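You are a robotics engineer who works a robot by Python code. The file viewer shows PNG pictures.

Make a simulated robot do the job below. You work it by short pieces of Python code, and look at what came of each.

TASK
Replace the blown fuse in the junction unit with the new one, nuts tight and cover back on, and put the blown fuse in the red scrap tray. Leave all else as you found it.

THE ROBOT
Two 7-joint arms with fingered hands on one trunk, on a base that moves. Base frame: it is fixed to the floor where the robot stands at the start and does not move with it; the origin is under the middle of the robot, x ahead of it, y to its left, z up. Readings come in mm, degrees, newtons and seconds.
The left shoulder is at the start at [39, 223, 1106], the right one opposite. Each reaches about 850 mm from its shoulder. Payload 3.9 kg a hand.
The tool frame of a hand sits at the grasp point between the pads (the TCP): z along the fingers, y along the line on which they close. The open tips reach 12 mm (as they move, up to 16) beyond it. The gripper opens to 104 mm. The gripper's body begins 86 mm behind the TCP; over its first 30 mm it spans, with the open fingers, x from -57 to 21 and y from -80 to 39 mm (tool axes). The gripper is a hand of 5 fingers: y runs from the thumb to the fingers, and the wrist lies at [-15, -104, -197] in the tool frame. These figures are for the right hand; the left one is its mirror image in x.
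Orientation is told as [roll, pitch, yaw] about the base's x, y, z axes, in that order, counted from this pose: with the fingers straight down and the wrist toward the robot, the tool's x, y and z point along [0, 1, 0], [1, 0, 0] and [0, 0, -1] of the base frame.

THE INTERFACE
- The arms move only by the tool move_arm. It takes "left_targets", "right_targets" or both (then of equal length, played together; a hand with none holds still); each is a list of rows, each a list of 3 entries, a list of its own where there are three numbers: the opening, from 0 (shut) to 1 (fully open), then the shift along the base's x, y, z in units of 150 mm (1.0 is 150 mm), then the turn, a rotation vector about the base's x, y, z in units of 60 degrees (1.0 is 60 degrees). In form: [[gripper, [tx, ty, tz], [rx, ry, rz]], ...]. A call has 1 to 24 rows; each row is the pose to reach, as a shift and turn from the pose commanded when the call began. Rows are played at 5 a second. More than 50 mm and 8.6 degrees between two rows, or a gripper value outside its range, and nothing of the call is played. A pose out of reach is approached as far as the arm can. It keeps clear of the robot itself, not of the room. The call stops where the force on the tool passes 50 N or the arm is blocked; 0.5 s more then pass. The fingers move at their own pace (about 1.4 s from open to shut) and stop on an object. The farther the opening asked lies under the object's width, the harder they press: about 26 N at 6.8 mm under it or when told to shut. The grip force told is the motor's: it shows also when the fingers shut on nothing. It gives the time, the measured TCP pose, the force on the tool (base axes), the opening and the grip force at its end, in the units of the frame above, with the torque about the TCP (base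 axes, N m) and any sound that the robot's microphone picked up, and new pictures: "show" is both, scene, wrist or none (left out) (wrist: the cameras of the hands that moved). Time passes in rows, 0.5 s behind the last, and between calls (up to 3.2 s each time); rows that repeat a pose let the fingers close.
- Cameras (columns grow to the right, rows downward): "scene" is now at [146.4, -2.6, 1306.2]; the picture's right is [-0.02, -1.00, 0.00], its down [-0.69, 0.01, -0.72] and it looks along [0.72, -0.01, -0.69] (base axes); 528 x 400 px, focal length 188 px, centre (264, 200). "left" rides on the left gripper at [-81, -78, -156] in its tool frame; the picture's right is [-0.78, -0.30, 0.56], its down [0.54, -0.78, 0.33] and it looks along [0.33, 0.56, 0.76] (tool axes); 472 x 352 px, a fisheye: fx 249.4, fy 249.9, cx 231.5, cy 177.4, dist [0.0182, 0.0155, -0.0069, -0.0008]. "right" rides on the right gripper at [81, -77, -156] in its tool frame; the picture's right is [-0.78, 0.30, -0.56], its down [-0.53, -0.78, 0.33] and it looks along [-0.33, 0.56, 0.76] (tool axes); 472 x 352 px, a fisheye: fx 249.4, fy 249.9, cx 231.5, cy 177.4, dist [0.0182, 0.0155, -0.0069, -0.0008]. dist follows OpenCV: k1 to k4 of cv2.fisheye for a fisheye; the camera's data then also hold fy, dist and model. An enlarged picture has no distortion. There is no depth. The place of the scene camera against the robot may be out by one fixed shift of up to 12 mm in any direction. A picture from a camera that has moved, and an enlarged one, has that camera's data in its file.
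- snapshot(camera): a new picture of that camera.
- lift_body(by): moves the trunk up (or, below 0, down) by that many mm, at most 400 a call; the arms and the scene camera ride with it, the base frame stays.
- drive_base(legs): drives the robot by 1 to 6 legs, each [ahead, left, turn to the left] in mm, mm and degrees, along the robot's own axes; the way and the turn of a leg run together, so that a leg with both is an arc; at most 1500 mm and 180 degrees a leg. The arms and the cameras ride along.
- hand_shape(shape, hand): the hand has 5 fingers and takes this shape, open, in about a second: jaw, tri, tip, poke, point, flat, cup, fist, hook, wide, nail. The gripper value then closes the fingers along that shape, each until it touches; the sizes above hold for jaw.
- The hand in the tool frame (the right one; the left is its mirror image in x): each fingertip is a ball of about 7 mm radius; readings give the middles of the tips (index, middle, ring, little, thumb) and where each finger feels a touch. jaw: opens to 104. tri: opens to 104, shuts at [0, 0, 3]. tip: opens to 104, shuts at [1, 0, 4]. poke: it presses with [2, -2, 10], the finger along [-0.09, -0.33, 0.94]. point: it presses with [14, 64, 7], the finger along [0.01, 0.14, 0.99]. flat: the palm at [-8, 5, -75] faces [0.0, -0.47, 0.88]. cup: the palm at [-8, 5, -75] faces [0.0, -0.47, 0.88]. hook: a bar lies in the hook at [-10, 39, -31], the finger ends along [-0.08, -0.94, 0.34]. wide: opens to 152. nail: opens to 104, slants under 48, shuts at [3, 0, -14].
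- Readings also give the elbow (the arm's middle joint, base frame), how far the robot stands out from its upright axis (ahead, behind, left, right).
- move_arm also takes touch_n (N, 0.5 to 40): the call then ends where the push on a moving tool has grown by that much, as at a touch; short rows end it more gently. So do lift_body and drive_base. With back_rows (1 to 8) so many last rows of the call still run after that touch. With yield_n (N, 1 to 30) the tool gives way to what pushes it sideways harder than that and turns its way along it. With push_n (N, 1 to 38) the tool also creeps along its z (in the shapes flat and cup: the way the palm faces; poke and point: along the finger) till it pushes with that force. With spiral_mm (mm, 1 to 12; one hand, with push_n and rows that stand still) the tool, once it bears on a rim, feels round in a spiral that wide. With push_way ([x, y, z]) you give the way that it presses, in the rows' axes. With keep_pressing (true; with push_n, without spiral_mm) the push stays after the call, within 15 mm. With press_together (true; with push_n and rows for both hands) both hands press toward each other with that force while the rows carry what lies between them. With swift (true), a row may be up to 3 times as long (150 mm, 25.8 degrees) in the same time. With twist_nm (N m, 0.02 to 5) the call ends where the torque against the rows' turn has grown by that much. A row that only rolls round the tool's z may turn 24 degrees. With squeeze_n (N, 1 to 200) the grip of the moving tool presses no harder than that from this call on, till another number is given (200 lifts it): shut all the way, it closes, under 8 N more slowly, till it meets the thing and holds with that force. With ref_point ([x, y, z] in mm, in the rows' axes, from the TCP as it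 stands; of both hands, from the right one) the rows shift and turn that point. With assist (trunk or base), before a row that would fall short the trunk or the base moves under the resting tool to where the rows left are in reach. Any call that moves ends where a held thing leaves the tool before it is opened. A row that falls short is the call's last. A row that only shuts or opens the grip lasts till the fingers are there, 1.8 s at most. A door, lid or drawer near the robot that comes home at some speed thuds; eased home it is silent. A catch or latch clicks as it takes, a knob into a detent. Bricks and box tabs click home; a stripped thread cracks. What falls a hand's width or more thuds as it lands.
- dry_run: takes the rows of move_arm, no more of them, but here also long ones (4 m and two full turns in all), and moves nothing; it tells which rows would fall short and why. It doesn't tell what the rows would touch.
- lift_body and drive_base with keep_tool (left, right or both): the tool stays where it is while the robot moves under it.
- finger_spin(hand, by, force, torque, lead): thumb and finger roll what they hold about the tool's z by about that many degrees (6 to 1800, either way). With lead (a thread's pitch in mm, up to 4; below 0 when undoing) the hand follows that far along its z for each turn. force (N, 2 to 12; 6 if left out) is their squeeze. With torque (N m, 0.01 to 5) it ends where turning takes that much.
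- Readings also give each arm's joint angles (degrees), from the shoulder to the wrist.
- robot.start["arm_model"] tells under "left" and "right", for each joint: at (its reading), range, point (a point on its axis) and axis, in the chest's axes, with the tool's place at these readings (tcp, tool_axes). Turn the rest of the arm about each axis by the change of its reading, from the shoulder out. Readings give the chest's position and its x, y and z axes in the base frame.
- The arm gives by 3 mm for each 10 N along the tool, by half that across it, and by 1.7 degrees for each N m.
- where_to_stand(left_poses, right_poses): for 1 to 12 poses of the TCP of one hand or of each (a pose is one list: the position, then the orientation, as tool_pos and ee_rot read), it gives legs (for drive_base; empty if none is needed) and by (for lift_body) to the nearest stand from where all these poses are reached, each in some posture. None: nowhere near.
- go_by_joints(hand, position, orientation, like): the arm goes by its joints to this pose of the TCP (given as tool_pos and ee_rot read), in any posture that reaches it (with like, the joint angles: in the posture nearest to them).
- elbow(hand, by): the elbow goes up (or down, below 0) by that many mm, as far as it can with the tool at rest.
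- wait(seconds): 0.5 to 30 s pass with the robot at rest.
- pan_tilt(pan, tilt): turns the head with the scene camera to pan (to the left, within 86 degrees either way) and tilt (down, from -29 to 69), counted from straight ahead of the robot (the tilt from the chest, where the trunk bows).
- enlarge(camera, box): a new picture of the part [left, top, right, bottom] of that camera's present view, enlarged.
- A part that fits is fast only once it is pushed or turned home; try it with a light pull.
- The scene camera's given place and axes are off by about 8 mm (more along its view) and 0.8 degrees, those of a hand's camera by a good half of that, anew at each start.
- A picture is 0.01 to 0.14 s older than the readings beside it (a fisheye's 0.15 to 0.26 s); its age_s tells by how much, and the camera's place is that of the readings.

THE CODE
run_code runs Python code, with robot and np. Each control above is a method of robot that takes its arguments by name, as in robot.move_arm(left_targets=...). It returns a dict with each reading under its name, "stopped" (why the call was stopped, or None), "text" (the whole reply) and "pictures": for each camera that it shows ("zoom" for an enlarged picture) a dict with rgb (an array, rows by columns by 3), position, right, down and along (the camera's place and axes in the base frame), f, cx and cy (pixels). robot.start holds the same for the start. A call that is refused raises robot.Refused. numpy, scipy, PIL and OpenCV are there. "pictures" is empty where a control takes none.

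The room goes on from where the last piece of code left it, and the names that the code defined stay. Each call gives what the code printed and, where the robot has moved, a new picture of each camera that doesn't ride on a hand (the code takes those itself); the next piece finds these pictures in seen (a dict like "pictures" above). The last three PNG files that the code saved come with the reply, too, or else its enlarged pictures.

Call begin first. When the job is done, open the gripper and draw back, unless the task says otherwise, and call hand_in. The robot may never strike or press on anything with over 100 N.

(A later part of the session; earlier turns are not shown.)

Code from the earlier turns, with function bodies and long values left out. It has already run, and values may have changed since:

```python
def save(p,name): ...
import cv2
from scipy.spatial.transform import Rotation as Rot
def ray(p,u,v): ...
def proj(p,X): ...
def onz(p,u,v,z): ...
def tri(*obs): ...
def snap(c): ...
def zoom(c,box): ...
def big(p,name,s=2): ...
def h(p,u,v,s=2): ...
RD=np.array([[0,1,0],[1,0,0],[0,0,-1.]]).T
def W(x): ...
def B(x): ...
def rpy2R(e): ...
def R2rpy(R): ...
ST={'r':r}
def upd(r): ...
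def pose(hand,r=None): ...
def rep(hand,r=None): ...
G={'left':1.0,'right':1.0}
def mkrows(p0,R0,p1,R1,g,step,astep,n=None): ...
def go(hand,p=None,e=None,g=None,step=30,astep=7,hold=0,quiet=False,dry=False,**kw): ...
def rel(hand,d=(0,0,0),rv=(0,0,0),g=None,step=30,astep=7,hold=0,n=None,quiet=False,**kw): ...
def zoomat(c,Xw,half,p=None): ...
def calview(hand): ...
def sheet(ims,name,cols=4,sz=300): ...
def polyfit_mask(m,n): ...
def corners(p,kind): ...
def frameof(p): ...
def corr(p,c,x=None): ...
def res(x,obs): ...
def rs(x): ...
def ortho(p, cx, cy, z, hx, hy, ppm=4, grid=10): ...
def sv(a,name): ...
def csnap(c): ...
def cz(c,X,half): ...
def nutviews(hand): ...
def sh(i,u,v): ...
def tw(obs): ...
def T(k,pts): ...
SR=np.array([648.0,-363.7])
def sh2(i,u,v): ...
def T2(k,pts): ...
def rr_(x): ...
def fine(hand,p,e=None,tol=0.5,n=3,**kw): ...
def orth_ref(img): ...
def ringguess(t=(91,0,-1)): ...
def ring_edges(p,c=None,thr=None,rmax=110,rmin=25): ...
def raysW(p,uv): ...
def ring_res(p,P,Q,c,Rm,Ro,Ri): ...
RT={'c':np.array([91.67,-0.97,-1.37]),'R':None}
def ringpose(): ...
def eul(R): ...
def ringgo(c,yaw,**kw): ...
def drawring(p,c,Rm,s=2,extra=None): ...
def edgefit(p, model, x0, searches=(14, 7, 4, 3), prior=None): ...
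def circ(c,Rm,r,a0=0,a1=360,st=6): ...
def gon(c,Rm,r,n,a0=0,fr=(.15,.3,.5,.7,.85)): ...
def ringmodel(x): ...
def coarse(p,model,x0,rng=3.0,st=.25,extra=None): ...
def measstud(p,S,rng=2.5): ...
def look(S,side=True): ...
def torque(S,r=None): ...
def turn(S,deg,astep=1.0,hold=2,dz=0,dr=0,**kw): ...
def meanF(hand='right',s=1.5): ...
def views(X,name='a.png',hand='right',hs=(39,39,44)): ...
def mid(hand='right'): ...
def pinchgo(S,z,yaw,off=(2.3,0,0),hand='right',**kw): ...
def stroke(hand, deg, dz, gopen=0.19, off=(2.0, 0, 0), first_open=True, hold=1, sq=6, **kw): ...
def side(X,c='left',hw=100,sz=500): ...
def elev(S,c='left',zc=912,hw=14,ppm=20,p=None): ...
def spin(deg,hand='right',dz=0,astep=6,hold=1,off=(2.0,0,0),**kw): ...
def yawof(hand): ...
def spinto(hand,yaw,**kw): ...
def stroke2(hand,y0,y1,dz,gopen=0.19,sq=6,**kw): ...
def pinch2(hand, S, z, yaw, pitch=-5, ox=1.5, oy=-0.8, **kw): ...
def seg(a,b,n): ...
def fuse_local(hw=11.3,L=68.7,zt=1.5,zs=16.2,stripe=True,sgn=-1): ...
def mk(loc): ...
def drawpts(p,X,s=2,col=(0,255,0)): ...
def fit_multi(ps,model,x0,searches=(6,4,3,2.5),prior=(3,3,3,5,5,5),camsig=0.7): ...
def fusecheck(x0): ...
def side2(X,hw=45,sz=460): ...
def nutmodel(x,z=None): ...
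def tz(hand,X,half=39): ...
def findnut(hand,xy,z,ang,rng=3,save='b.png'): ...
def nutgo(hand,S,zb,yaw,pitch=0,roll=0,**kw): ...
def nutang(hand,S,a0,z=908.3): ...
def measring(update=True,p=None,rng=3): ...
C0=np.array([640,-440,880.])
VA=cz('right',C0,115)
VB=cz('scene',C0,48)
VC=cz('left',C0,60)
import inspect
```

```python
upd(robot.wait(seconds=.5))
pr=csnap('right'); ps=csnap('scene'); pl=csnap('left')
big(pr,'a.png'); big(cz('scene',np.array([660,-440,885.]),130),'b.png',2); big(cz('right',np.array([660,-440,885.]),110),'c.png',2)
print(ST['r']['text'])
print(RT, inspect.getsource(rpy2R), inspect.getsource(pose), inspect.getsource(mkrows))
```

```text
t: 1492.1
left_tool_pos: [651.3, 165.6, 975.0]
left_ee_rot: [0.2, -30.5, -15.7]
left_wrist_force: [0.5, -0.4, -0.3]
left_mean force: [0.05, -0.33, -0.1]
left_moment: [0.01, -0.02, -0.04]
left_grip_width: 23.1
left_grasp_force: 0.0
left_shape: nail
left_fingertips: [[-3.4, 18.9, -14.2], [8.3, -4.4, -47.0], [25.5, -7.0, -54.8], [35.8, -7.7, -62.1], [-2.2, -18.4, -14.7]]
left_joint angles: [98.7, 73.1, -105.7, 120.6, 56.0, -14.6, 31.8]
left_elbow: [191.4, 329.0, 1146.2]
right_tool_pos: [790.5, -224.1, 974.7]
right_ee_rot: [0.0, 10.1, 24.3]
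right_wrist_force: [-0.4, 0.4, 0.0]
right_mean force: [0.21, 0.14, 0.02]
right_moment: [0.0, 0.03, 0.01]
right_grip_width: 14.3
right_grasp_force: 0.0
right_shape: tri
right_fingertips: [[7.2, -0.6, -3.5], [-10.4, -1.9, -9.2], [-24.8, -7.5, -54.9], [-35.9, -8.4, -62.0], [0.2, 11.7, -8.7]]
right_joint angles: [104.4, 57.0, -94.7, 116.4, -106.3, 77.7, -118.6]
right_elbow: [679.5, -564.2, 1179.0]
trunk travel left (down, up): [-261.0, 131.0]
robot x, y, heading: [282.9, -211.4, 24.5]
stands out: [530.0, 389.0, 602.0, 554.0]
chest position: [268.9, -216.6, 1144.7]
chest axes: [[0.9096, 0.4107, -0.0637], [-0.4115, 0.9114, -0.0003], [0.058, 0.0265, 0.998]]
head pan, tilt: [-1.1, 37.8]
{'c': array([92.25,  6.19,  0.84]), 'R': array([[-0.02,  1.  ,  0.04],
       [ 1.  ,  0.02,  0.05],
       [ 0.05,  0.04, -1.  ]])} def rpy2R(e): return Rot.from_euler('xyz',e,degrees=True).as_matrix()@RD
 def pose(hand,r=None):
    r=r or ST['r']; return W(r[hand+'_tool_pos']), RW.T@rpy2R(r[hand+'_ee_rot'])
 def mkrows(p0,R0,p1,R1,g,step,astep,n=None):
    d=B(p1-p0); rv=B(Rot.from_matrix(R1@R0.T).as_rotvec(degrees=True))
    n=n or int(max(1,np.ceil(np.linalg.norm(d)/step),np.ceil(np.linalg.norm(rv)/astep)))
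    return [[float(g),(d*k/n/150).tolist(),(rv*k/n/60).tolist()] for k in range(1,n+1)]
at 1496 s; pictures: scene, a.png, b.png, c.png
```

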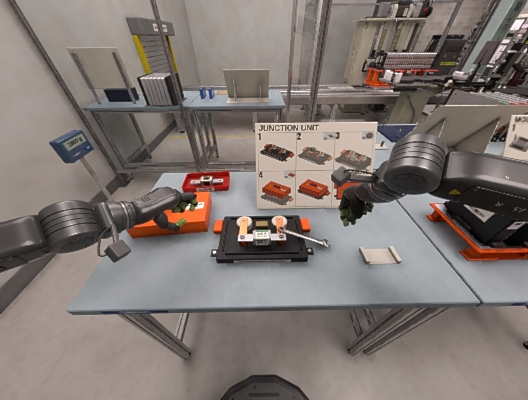

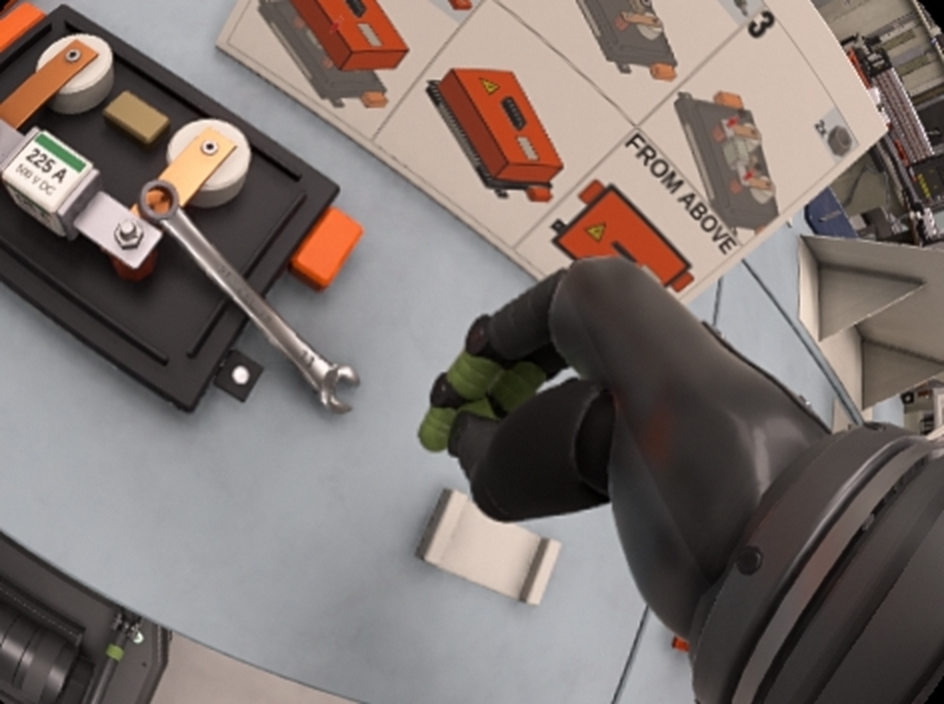

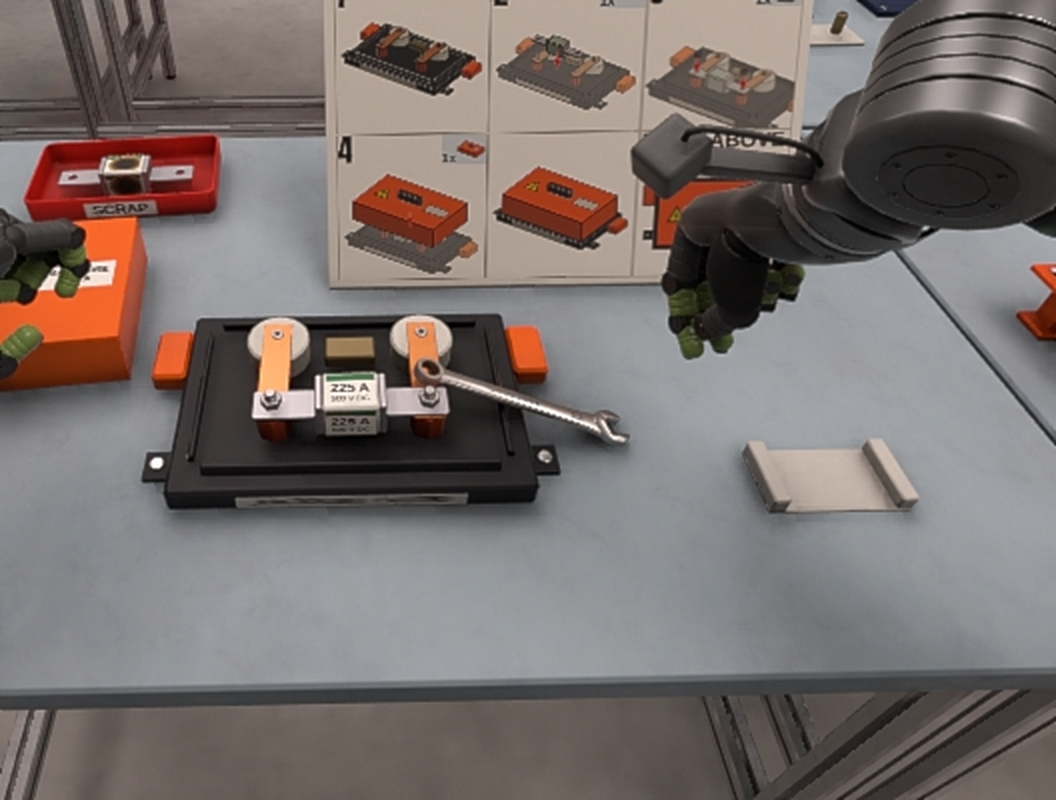

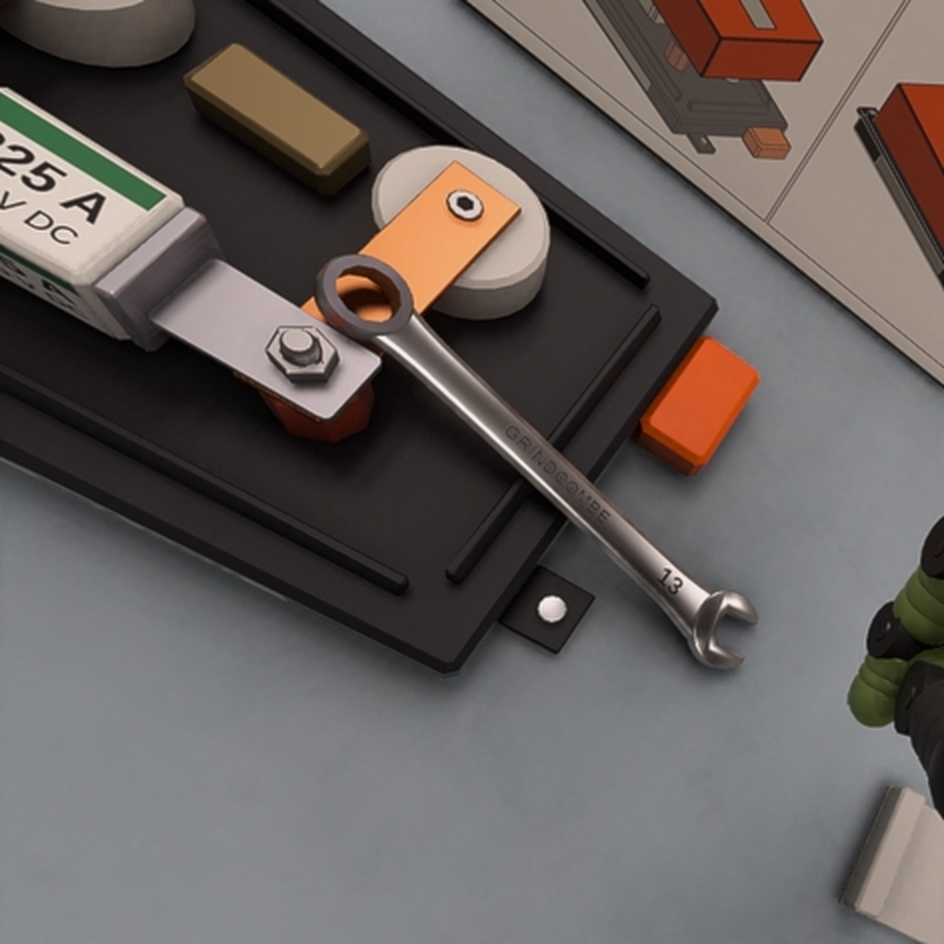

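```python
print(G)
r=rel('right',g=0.5,hold=6)
print(r['right_grip_width'],r['right_fingertips'],r['right_grasp_force'])
upd(robot.wait(seconds=.5))
big(csnap('right'),'a.png')
```

```text
{'left': 0.22, 'right': 0.33}
right t 1504.1 p [ 628.24 -529.55  974.7 ] rpy [-0.  10.1 -0. ] F [-0.08 -0.18 -0.1 ] M [-0.01  0.03  0.03] w 16.5 gf 0.1 stop None
    right joints allow a turn about the tool's z of: [320.0, -40.0]
16.5 [[7.2, -0.4, -4.1], [-10.4, -1.9, -9.2], [-24.8, -7.5, -54.9], [-35.9, -8.4, -62.0], [0.2, 11.7, -8.7]] 0.1
at 1505 s; pictures: scene, a.png
```

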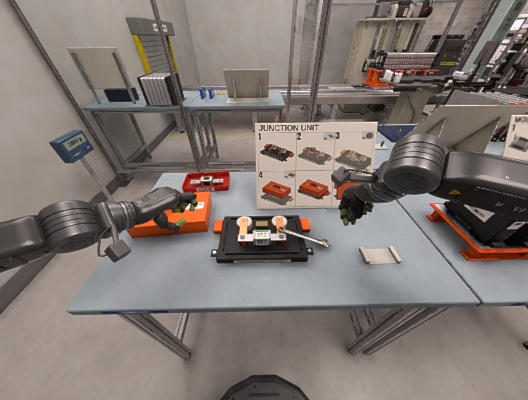

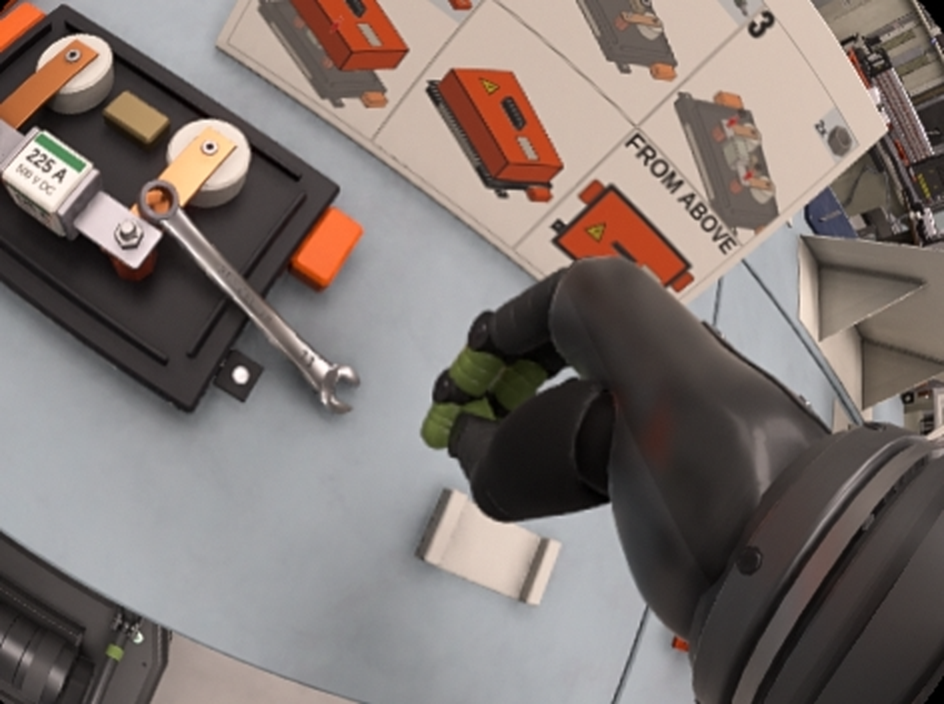

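```python
r=rel('right',g=1.0,hold=10,quiet=True)
print(r['stopped'],r['right_grip_width'],r['right_fingertips'],r['right_grasp_force'])
if r['right_grip_width']<60:
    r=upd(robot.hand_shape(shape='jaw',hand='right')); print(r['text'][:300]); print(r['right_grip_width'],r['right_fingertips'],r['right_grasp_force'])
upd(robot.wait(seconds=.5))
big(csnap('right'),'a.png')
```

```text
None 101.0 [[9.8, 57.9, 3.1], [-9.3, 59.4, 2.4], [-24.8, -7.5, -54.9], [-35.9, -8.4, -62.0], [-0.1, -60.2, 2.1]] 0.1
at 1512 s; pictures: scene, a.png
```

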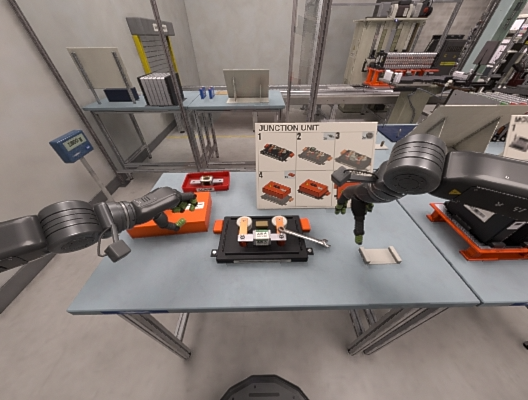

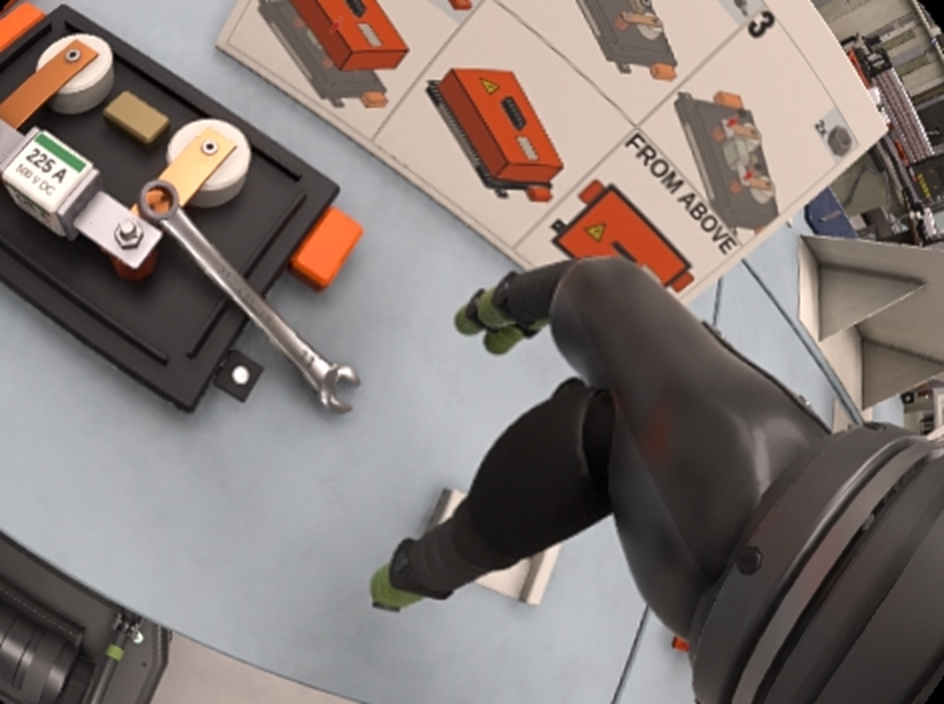

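```python
Gp=np.array([663.49,-412.2,894.24]); P13=np.array([655.35,-477.48,871.54]); Rg=np.array([668.98,-366.85,912.48])
u=(Gp-P13)/np.linalg.norm(Gp-P13); yaw=np.degrees(np.arctan2(u[1],u[0]))-90; sl=np.degrees(np.arcsin(u[2]))
Rt=rpy2R([sl,0,yaw]); print(u,Rt[:,0],sl,yaw)
top=Gp+u*((Rg-Gp)@u-91.5)
tcp=top-1.5*Rt[:,2]; print(top,tcp)
go('right',tcp-25*Rt[:,2],Rt,g=0.3,dry=True)
r=go('right',tcp-60*Rt[:,2],Rt,g=0.3)
r=go('right',tcp-25*Rt[:,2],Rt,g=0.3,step=15,hold=2)
print(r['right_fingertips'])
VA,VC,VB=views(top,hs=(60,60,60))
big(tz('right',top+25*u,70),'b.png')
```

```text
[0.12 0.94 0.33] [0.12 0.94 0.33] 19.037537256673467 -7.107731902949823
[ 658.53 -451.94  880.42] [ 658.47 -452.43  881.84]
every row is in reach
right fingertips at the last pose, as now bent (base frame): [[843.0, -123.0, 905.0], [849.0, -139.0, 899.0], [795.0, -191.0, 949.0], [797.0, -204.0, 952.0], [732.0, -166.0, 903.0]]
right t 1513.0 p [ 656.39 -471.82  938.3 ] rpy [19.4  0.  -7.1] F [-0.62  1.05 -0.2 ] M [-0.02  0.02 -0.02] w 35.7 gf 8.2 stop None
    right joints allow a turn about the tool's z of: [300.0, -40.0]
right t 1514.2 p [ 657.92 -461.64  906.  ] rpy [18.7 -0.1 -7.1] F [-0.23  0.21 -0.6 ] M [-0.03 -0.03  0.03] w 31.0 gf 0.1 stop None
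    right joints allow a turn about the tool's z of: [300.0, -40.0]
[[10.0, 22.7, 4.0], [-8.9, 22.2, 4.1], [-24.8, -7.5, -54.9], [-35.8, -8.1, -60.3], [-0.1, -23.2, 2.8]]
at 1515 s; pictures: scene, a.png, b.png
```

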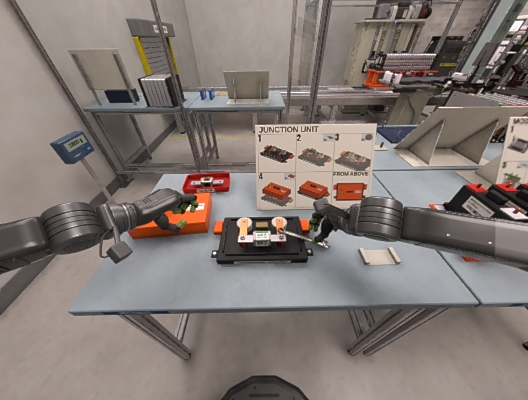

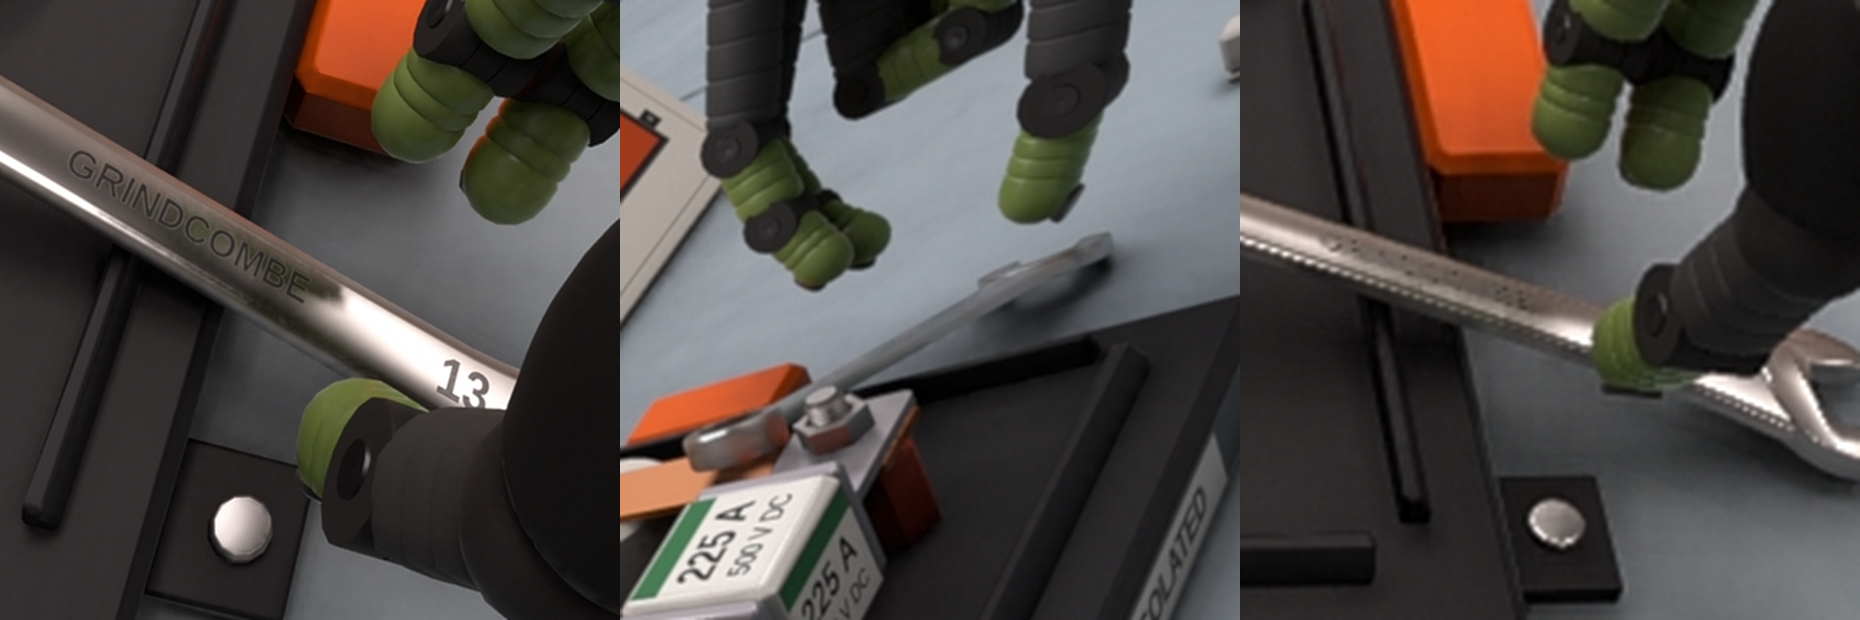

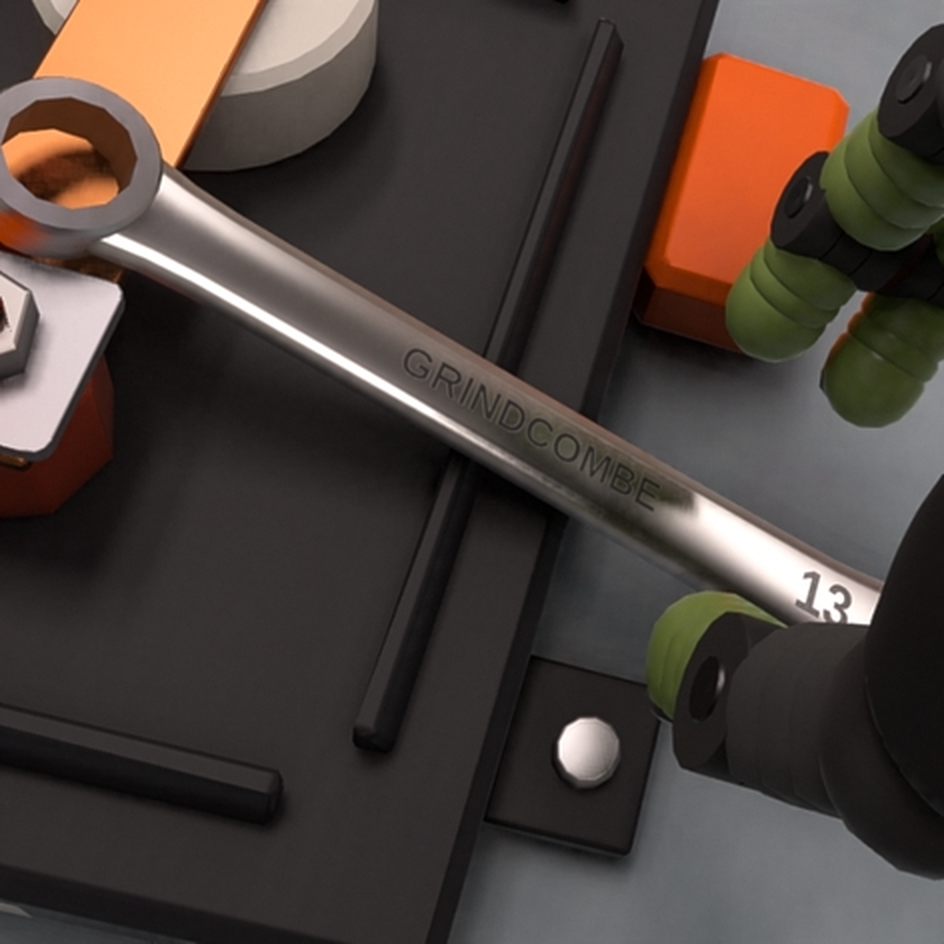

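```python
q=tz('right',top+25*u,70)
E_=np.array([659.29,-447.04,882.19])
for X in (Rg,Gp,E_,P13): print((proj(q,B(X))[0]+.5)*2-.5)
big(q,'a.png')
zs=cz('scene',top+25*u,70); big(zs,'b.png')
p_,R_=pose('right'); print(R_.T@(top-p_))
```

```text
[ 50.49 174.36]
[400.74 382.21]
[630.01 512.34]
[808.02 615.66]
[ 1.02 -0.41 27.35]
at 1515 s; pictures: a.png, b.png
```

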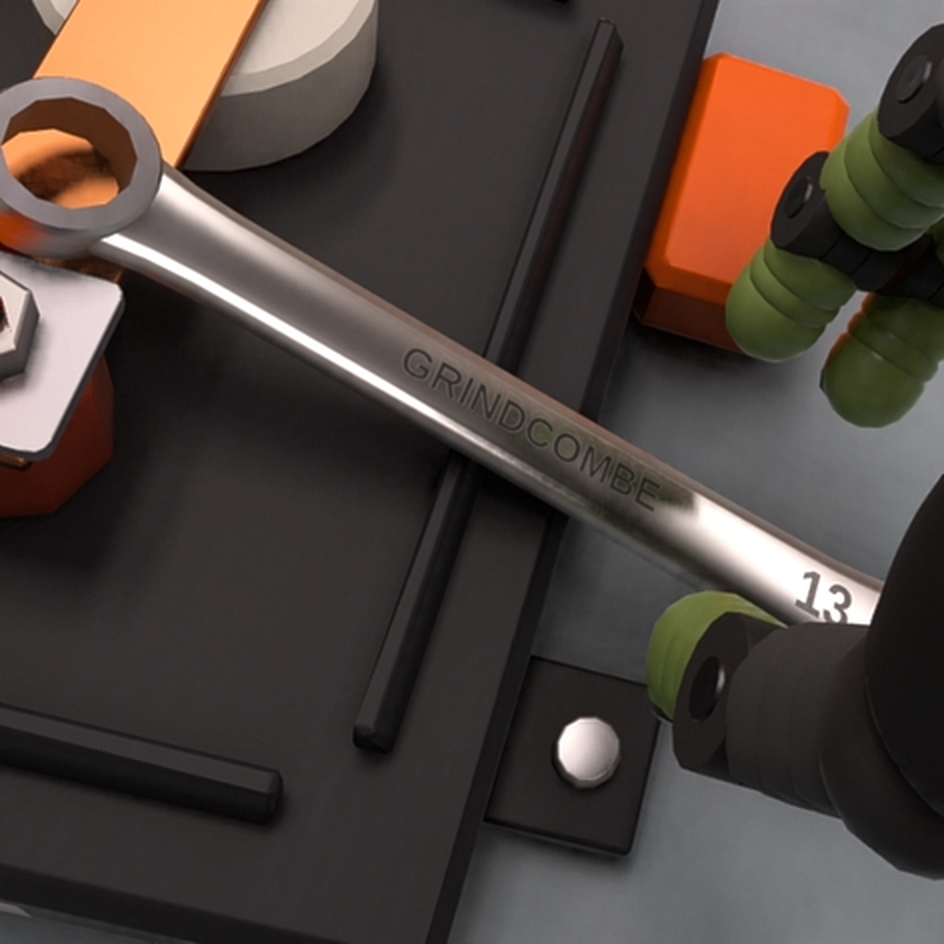

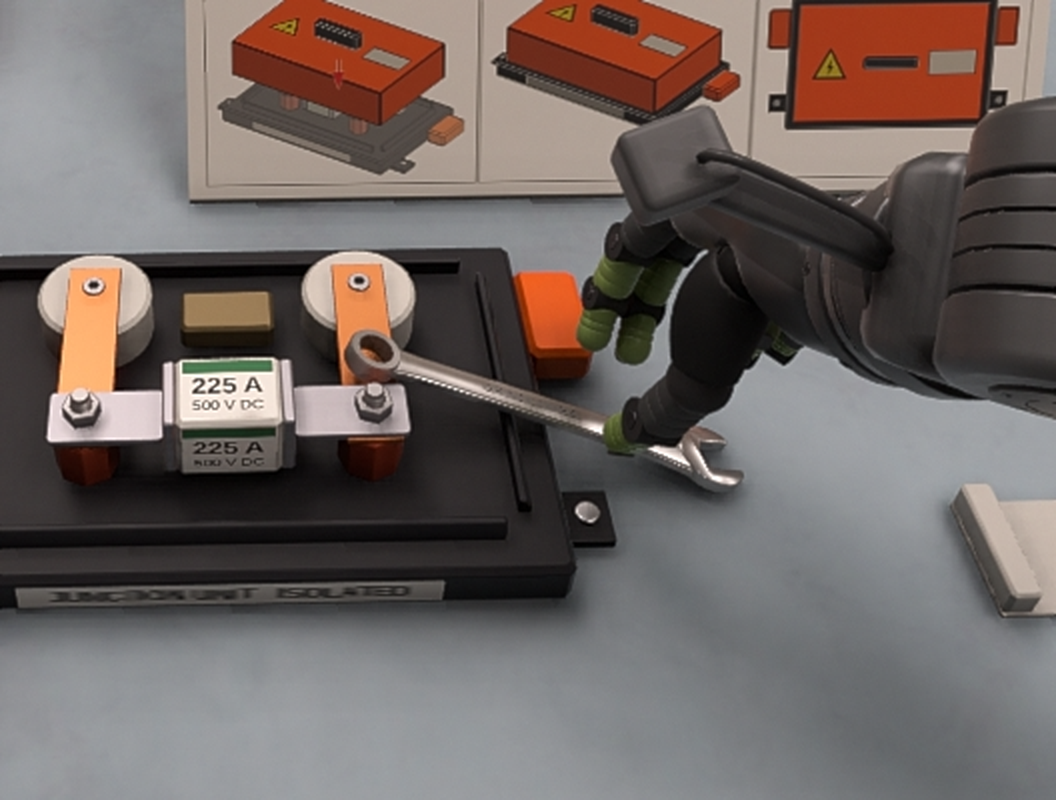

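```python
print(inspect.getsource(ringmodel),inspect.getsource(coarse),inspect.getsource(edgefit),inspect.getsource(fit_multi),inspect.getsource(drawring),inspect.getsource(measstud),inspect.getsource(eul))
qr=tz('right',Rg,39)
R0=Rot.from_euler('ZXY',[yaw,sl,0],degrees=True).as_matrix()
x=coarse(qr,ringmodel,np.r_[Rg,eul(R0)],5)
x,qq=edgefit(qr,ringmodel,x,(6,4,3,2.5),prior=[5,5,5,5,5,5]); print(x,qq)
s_=measstud(qr,SR); print(s_,SR)
sv(drawring(qr,x[:3],Rot.from_euler('ZXY',x[3:6],degrees=True).as_matrix(),2,[*SR,914.4]),'a.png')
ql=cz('left',Rg,39); sv(drawring(ql,x[:3],Rot.from_euler('ZXY',x[3:6],degrees=True).as_matrix(),2,[*SR,914.4]),'b.png')
```

```text
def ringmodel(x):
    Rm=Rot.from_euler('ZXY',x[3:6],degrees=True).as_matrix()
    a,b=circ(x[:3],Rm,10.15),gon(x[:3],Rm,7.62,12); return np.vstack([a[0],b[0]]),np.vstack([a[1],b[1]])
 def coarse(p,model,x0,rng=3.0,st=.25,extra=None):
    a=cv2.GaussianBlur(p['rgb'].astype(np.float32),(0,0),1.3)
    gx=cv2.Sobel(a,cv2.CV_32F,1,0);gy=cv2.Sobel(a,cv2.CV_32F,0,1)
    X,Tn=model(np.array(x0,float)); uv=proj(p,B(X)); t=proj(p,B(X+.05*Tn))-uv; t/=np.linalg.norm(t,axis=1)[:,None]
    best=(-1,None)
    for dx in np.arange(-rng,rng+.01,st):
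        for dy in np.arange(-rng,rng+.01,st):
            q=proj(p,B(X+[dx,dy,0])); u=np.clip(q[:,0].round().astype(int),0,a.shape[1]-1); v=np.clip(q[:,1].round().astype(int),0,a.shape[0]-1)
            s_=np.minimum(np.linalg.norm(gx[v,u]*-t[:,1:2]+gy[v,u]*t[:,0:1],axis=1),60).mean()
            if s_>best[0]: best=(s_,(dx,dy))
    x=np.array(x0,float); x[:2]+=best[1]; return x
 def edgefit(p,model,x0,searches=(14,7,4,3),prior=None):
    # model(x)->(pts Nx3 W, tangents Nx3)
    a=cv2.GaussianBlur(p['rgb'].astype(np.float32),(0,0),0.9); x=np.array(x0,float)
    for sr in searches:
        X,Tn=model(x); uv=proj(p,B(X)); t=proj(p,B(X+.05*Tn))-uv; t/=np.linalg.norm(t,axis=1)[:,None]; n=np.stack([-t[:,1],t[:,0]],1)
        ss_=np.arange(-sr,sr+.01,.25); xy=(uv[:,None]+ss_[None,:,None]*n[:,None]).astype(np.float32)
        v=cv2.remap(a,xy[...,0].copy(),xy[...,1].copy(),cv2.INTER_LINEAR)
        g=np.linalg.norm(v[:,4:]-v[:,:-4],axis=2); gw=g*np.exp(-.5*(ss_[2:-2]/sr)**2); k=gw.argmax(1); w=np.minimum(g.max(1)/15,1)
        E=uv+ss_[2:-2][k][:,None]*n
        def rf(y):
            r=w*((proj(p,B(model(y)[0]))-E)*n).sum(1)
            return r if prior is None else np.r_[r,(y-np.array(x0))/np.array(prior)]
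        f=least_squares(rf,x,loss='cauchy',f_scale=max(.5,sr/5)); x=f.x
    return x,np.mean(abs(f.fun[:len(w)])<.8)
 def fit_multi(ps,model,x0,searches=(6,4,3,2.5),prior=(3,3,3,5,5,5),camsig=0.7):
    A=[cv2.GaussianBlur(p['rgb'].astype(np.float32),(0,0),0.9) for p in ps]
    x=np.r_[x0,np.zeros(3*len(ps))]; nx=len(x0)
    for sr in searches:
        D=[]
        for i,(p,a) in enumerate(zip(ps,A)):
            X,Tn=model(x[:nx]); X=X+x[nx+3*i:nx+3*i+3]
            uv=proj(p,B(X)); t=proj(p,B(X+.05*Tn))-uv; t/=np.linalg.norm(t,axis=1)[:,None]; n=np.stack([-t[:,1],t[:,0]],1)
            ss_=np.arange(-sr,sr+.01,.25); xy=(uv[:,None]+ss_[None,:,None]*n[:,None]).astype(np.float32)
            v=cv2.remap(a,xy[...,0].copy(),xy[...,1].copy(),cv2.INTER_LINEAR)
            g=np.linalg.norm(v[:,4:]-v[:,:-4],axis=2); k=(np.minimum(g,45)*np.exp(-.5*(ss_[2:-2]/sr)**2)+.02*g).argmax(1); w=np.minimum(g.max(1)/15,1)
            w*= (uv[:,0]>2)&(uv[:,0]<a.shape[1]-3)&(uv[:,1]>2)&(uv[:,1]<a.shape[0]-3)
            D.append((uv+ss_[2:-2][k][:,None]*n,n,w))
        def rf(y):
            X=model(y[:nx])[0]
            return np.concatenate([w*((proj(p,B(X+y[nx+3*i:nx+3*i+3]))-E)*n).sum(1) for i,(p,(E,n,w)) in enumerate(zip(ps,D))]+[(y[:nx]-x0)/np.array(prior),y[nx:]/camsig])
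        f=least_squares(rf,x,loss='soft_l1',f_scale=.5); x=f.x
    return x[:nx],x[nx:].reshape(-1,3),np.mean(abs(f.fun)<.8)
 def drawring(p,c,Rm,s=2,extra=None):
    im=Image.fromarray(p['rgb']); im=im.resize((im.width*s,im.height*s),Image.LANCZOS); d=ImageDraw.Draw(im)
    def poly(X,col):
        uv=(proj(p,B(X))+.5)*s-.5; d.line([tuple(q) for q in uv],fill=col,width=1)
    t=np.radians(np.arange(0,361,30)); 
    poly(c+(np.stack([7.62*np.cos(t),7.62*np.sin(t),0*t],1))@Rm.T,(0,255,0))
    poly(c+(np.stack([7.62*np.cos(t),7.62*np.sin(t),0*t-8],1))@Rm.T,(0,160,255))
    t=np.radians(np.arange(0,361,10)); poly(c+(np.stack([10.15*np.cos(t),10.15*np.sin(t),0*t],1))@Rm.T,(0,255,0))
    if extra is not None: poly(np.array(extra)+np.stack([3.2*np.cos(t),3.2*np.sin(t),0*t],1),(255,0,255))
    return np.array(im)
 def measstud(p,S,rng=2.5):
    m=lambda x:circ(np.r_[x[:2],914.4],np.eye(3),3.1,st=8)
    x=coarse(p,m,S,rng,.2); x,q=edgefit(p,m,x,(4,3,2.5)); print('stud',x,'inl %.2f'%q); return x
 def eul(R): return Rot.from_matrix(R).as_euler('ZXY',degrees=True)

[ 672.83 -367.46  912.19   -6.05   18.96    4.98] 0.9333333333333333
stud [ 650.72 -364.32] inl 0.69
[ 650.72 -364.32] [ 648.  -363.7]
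at 1515 s; pictures: a.png, b.png
```

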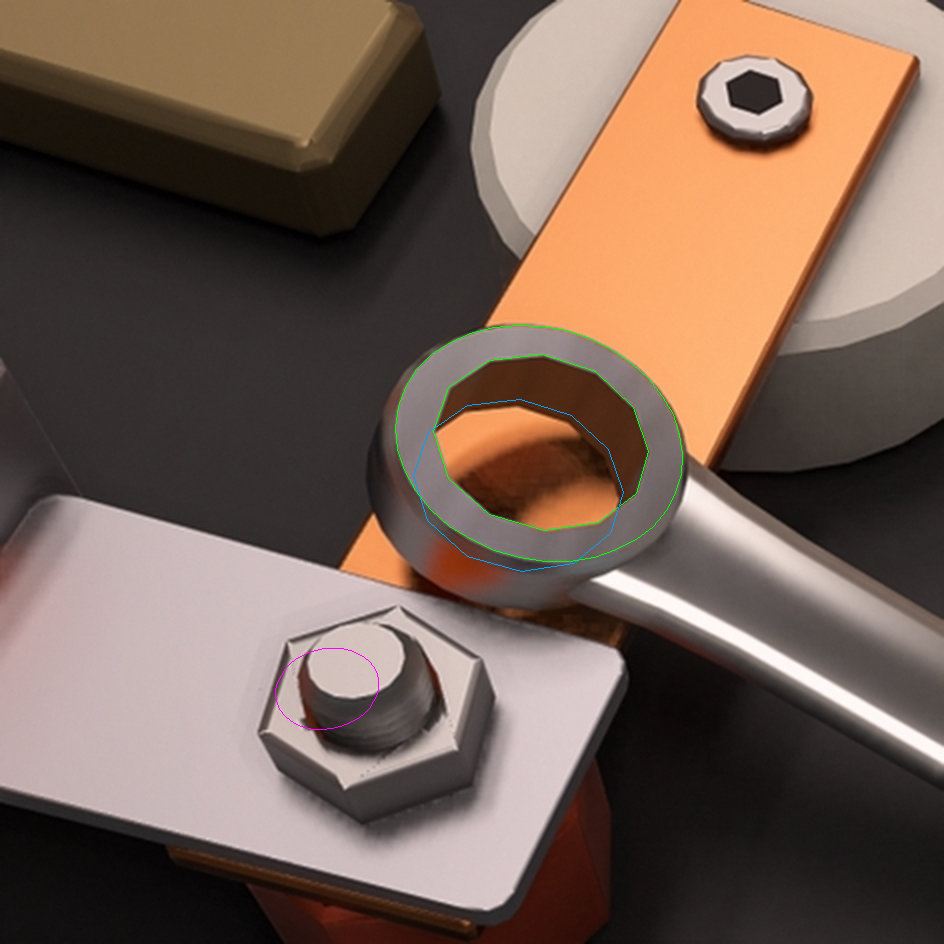

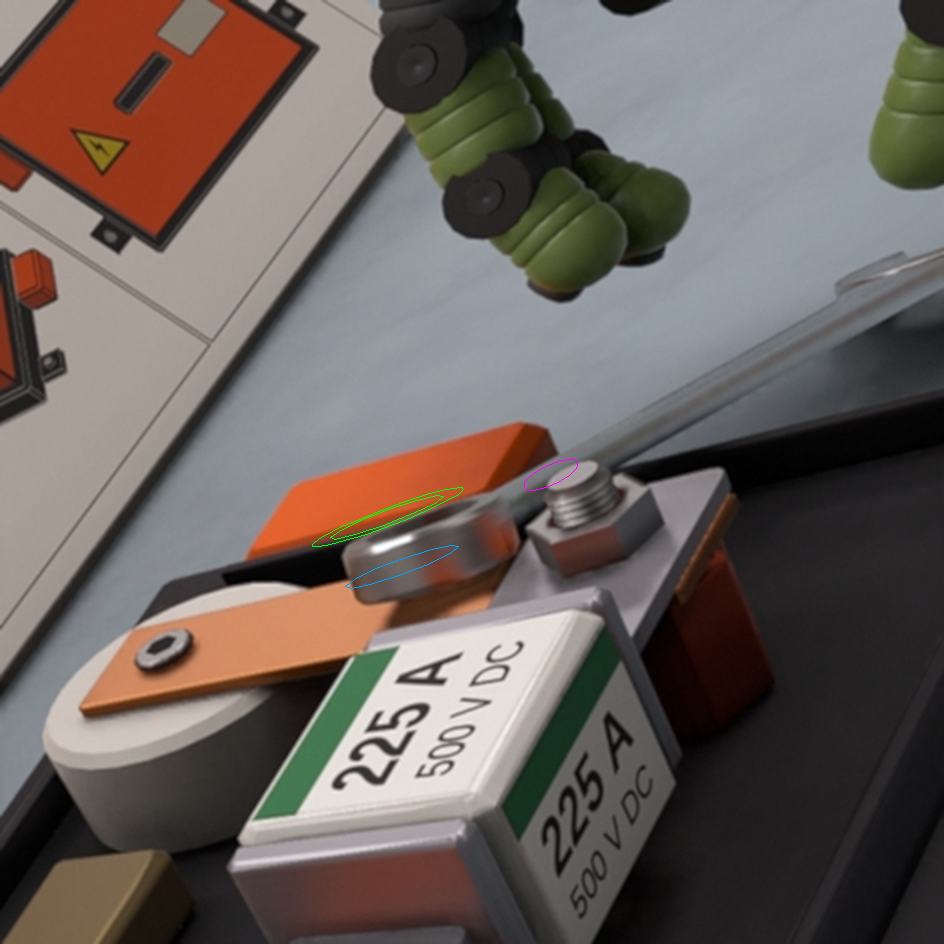

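```python
Rs=Rot.from_euler('ZXY',[-6.5,19,3],degrees=True).as_matrix(); n_=Rs[:,2]
def onplane(p,uu,vv,P0,n):
    a=onz(p,(uu+.5)/2-.5,(vv+.5)/2-.5,900.); a=np.array(a); 
    return a
c0=W(q['position'])
def ray(p,uu,vv):
    uu=(uu+.5)/2-.5; vv=(vv+.5)/2-.5
    d=np.array(p['along'])+(uu-p['cx'])/p['f']*np.array(p['right'])+(vv-p['cy'])/p['f']*np.array(p['down']); return W(d)
def hit(p,uu,vv,P0,n):
    c=W(p['position']); d=ray(p,uu,vv); return c+d*((P0-c)@n)/(d@n)
ring=hit(q,70,153,np.array([672.8,-367.5,911.4]),np.array([0,0,1.])); print(ring)
P0=ring-2.3*n_
pts=[hit(q,*a,P0,n_) for a in ((417,363),(643,494),(823,597))]; print(pts)
u2=(pts[0]-pts[2])/np.linalg.norm(pts[0]-pts[2]); print(u2,np.linalg.norm(pts[0]-pts[2]),(ring-pts[1])@u2)
top2=pts[1]+u2*((ring-pts[1])@u2-91.5); print(top2)
Rt=Rs@RD; tcp=top2-1.25*Rt[:,2]; print(tcp,R2rpy(Rt))
r=go('right',tcp-8*Rt[:,2],Rt,g=0.26,step=6,touch_n=3)
if not r['stopped']: r=go('right',tcp,Rt,step=2,hold=2,touch_n=3)
print(r['right_fingertips'])
VA,VC,VB=views(top2,hs=(45,45,50))
```

```text
[ 673.02 -367.21  911.4 ]
[array([ 667.28, -413.19,  893.04]), array([ 662.92, -448.25,  880.89]), array([ 659.23, -479.53,  870.06])]
[0.11 0.94 0.33] 70.66170632580693 87.15550026683695
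[ 662.43 -452.33  879.48]
[ 662.44 -452.74  880.66] [19.02  2.84 -5.52]
right t 1516.0 p [ 663.58 -454.44  887.3 ] rpy [18.8  2.7 -5.6] F [-0.12  0.71  0.  ] M [ 0.03 -0.03 -0.03] w 26.1 gf 0.0 stop None
    right joints allow a turn about the tool's z of: [300.0, -30.0]
right t 1517.4 p [ 662.18 -453.91  880.4 ] rpy [19.4  2.8 -5.6] F [-0.42 -0.69  0.  ] M [-0.    0.01 -0.02] w 26.1 gf 0.0 stop None
    right joints allow a turn about the tool's z of: [300.0, -30.0]
[[8.9, 20.8, 4.1], [-9.1, 21.2, 4.1], [-24.8, -7.5, -54.9], [-36.5, -7.4, -61.6], [0.5, -21.4, 3.4]]
at 1518 s; pictures: scene, a.png
```

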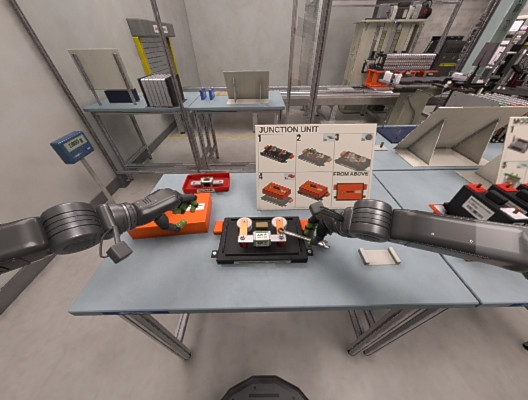

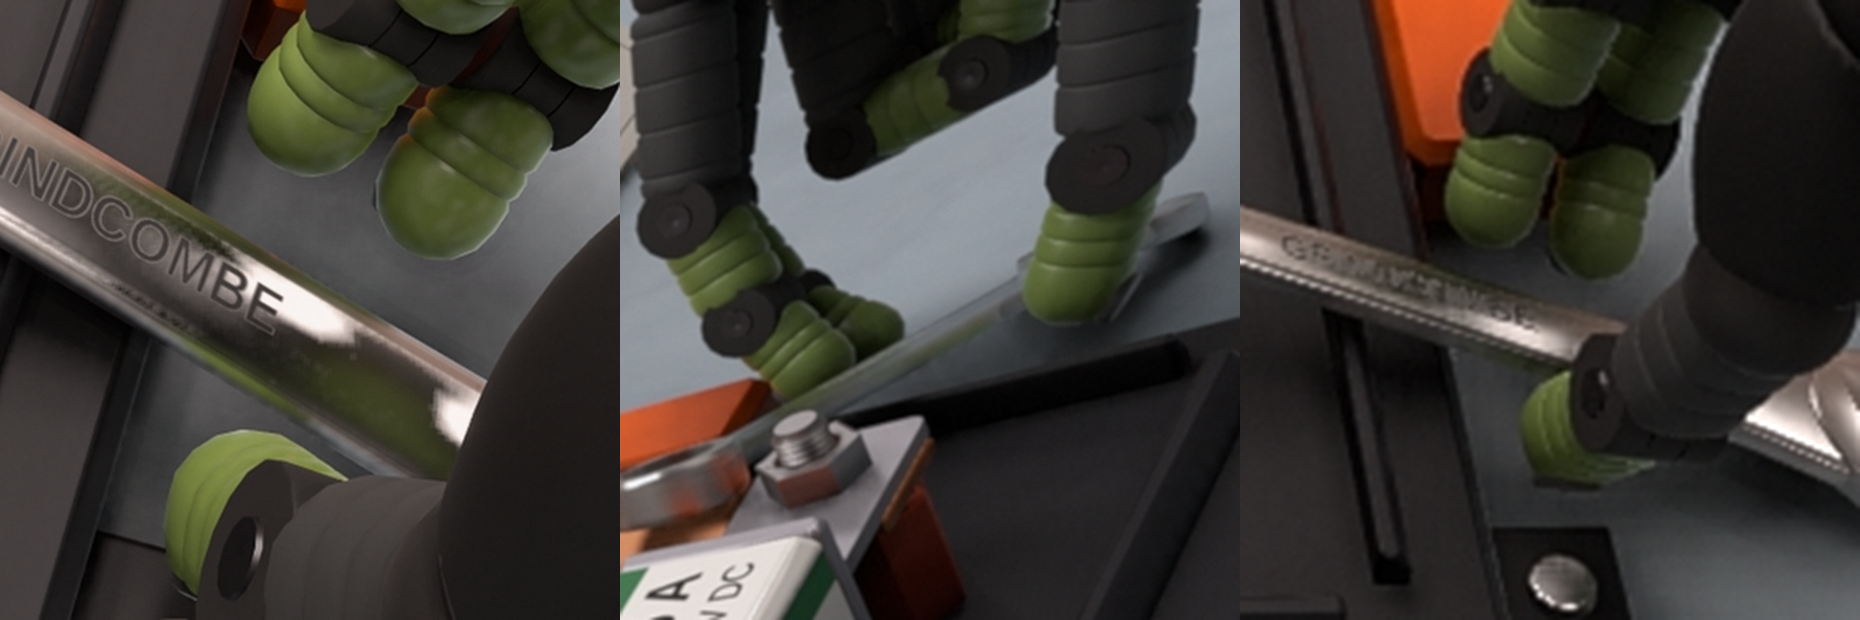

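```python
rayW=ray
def hit(p,uu,vv,P0,n):
    c=W(p['position']); d=rayW(p,uu,vv); return c+d*((P0-c)@n)/(d@n)
def ray(p,u,v):
    if p.get('dist') is not None and np.any(np.array(p['dist'])!=0) and len(p['dist'])==4:
        K=np.array([[p['f'],0,p['cx']],[0,p.get('fy',p['f']),p['cy']],[0,0,1.]])
        a,b=cv2.fisheye.undistortPoints(np.array([[[u,v]]],float),K,np.array(p['dist'],float))[0,0]
    else: a,b=(u-p['cx'])/p['f'],(v-p['cy'])/p.get('fy',p['f'])
    d=np.array(p['along'])+a*np.array(p['right'])+b*np.array(p['down']); return np.array(p['position'],float),d/np.linalg.norm(d)
for pp in (VA,csnap('right'),csnap('scene')):
    uv=proj(pp,B(top2))[0]; print(W(onz(pp,*uv,top2[2])))
p_,R_=pose('right'); RT['c']=R_.T@(ring-p_); RT['R']=R_.T@Rs; print(RT['c'])
p,x=measring(rng=4); sv(drawring(p,*ringpose()),'a.png')
```

```text
[ 662.43 -452.33  879.48]
[ 662.43 -452.33  879.48]
[ 662.43 -452.33  879.48]
[92.59  0.78 -0.23]
ring [ 672.97 -367.16  911.99   -6.13   19.02    5.28] inl 0.93 tool [92.82  0.7  -0.77] rel [ 0.41 -0.38  2.46]
at 1518 s; pictures: a.png
```

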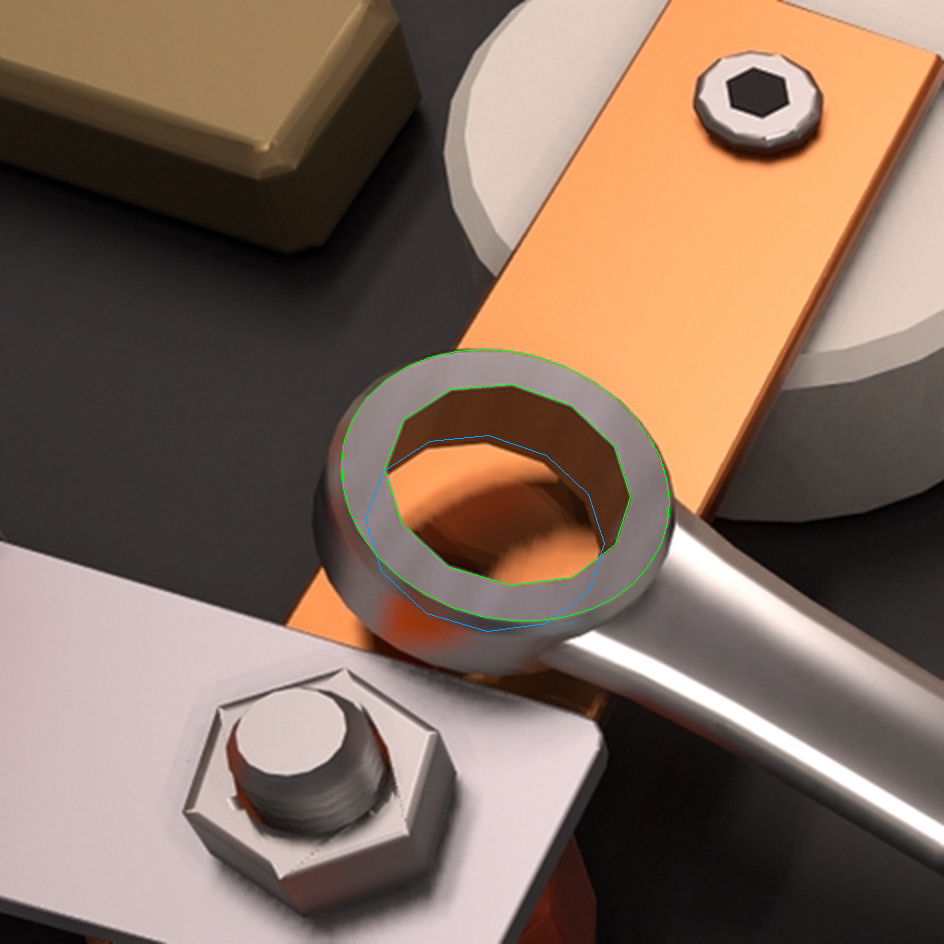

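```python
def gi(r=None):
    r=r or ST['r']; print('stop',r['stopped'],'w',r['right_grip_width'],'gf',r['right_grasp_force'],[r['right_fingertips'][i] for i in (0,1,4)],[l for l in r['text'].split('\n') if ('right' in l and 'touch' in l) or 'heard' in l])
r=rel('right',g=0.16,hold=2,squeeze_n=14,quiet=True); gi()
r=rel('right',g=0.04,hold=5,squeeze_n=14); gi()
r=upd(robot.wait(seconds=1)); gi()
p,x=measring(rng=4); sv(drawring(p,*ringpose()),'b.png')
VA,VC,VB=views(top2,hs=(45,45,50)); gi()
```

```text
stop None w 13.9 gf 1.7 [[8.9, 12.6, 4.4], [-8.4, 13.6, 3.6], [-0.4, -13.8, 2.6]] ['right_touch: [[8.1, 7.5, 4.8], [-8.3, 7.5, 5.4], -, -, [0.4, -6.4, 5.0]]']
right t 1521.8 p [ 661.33 -454.08  883.6 ] rpy [19.6  2.6 -5.7] F [ 0.87 -0.5   6.2 ] M [ 0.04  0.04 -0.02] w 5.3 gf 7.8 stop None
    right_touch: [[8.5, 4.2, 5.7], [-8.1, 4.5, 6.1], -, -, [-1.2, -7.9, 8.9]]
    right joints allow a turn about the tool's z of: [300.0, -30.0]
stop None w 5.3 gf 7.8 [[7.5, 9.1, 4.6], [-8.2, 9.2, 2.9], [0.4, -7.3, 2.1]] ['right_touch: [[8.5, 4.2, 5.7], [-8.1, 4.5, 6.1], -, -, [-1.2, -7.9, 8.9]]']
stop None w 6.5 gf 8.5 [[7.5, 9.1, 4.6], [-8.1, 9.5, 2.7], [0.4, -7.3, 2.1]] ['right_touch: [[8.3, 4.0, 7.0], [-9.7, 5.3, 6.1], -, -, [-2.0, -6.4, 9.4]]']
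ring [ 668.21 -365.67  911.91   -5.2    18.45  -10.08] inl 0.97 tool [92.86 -2.95  3.12] rel [  1.17  -1.18 -12.3 ]
stop None w 6.5 gf 8.5 [[7.5, 9.1, 4.6], [-8.1, 9.5, 2.7], [0.4, -7.3, 2.1]] ['right_touch: [[7.5, 3.2, 6.0], [-8.8, 4.5, 6.6], -, -, [-2.5, -7.7, 8.6]]']
at 1523 s; pictures: scene, b.png, a.png
```

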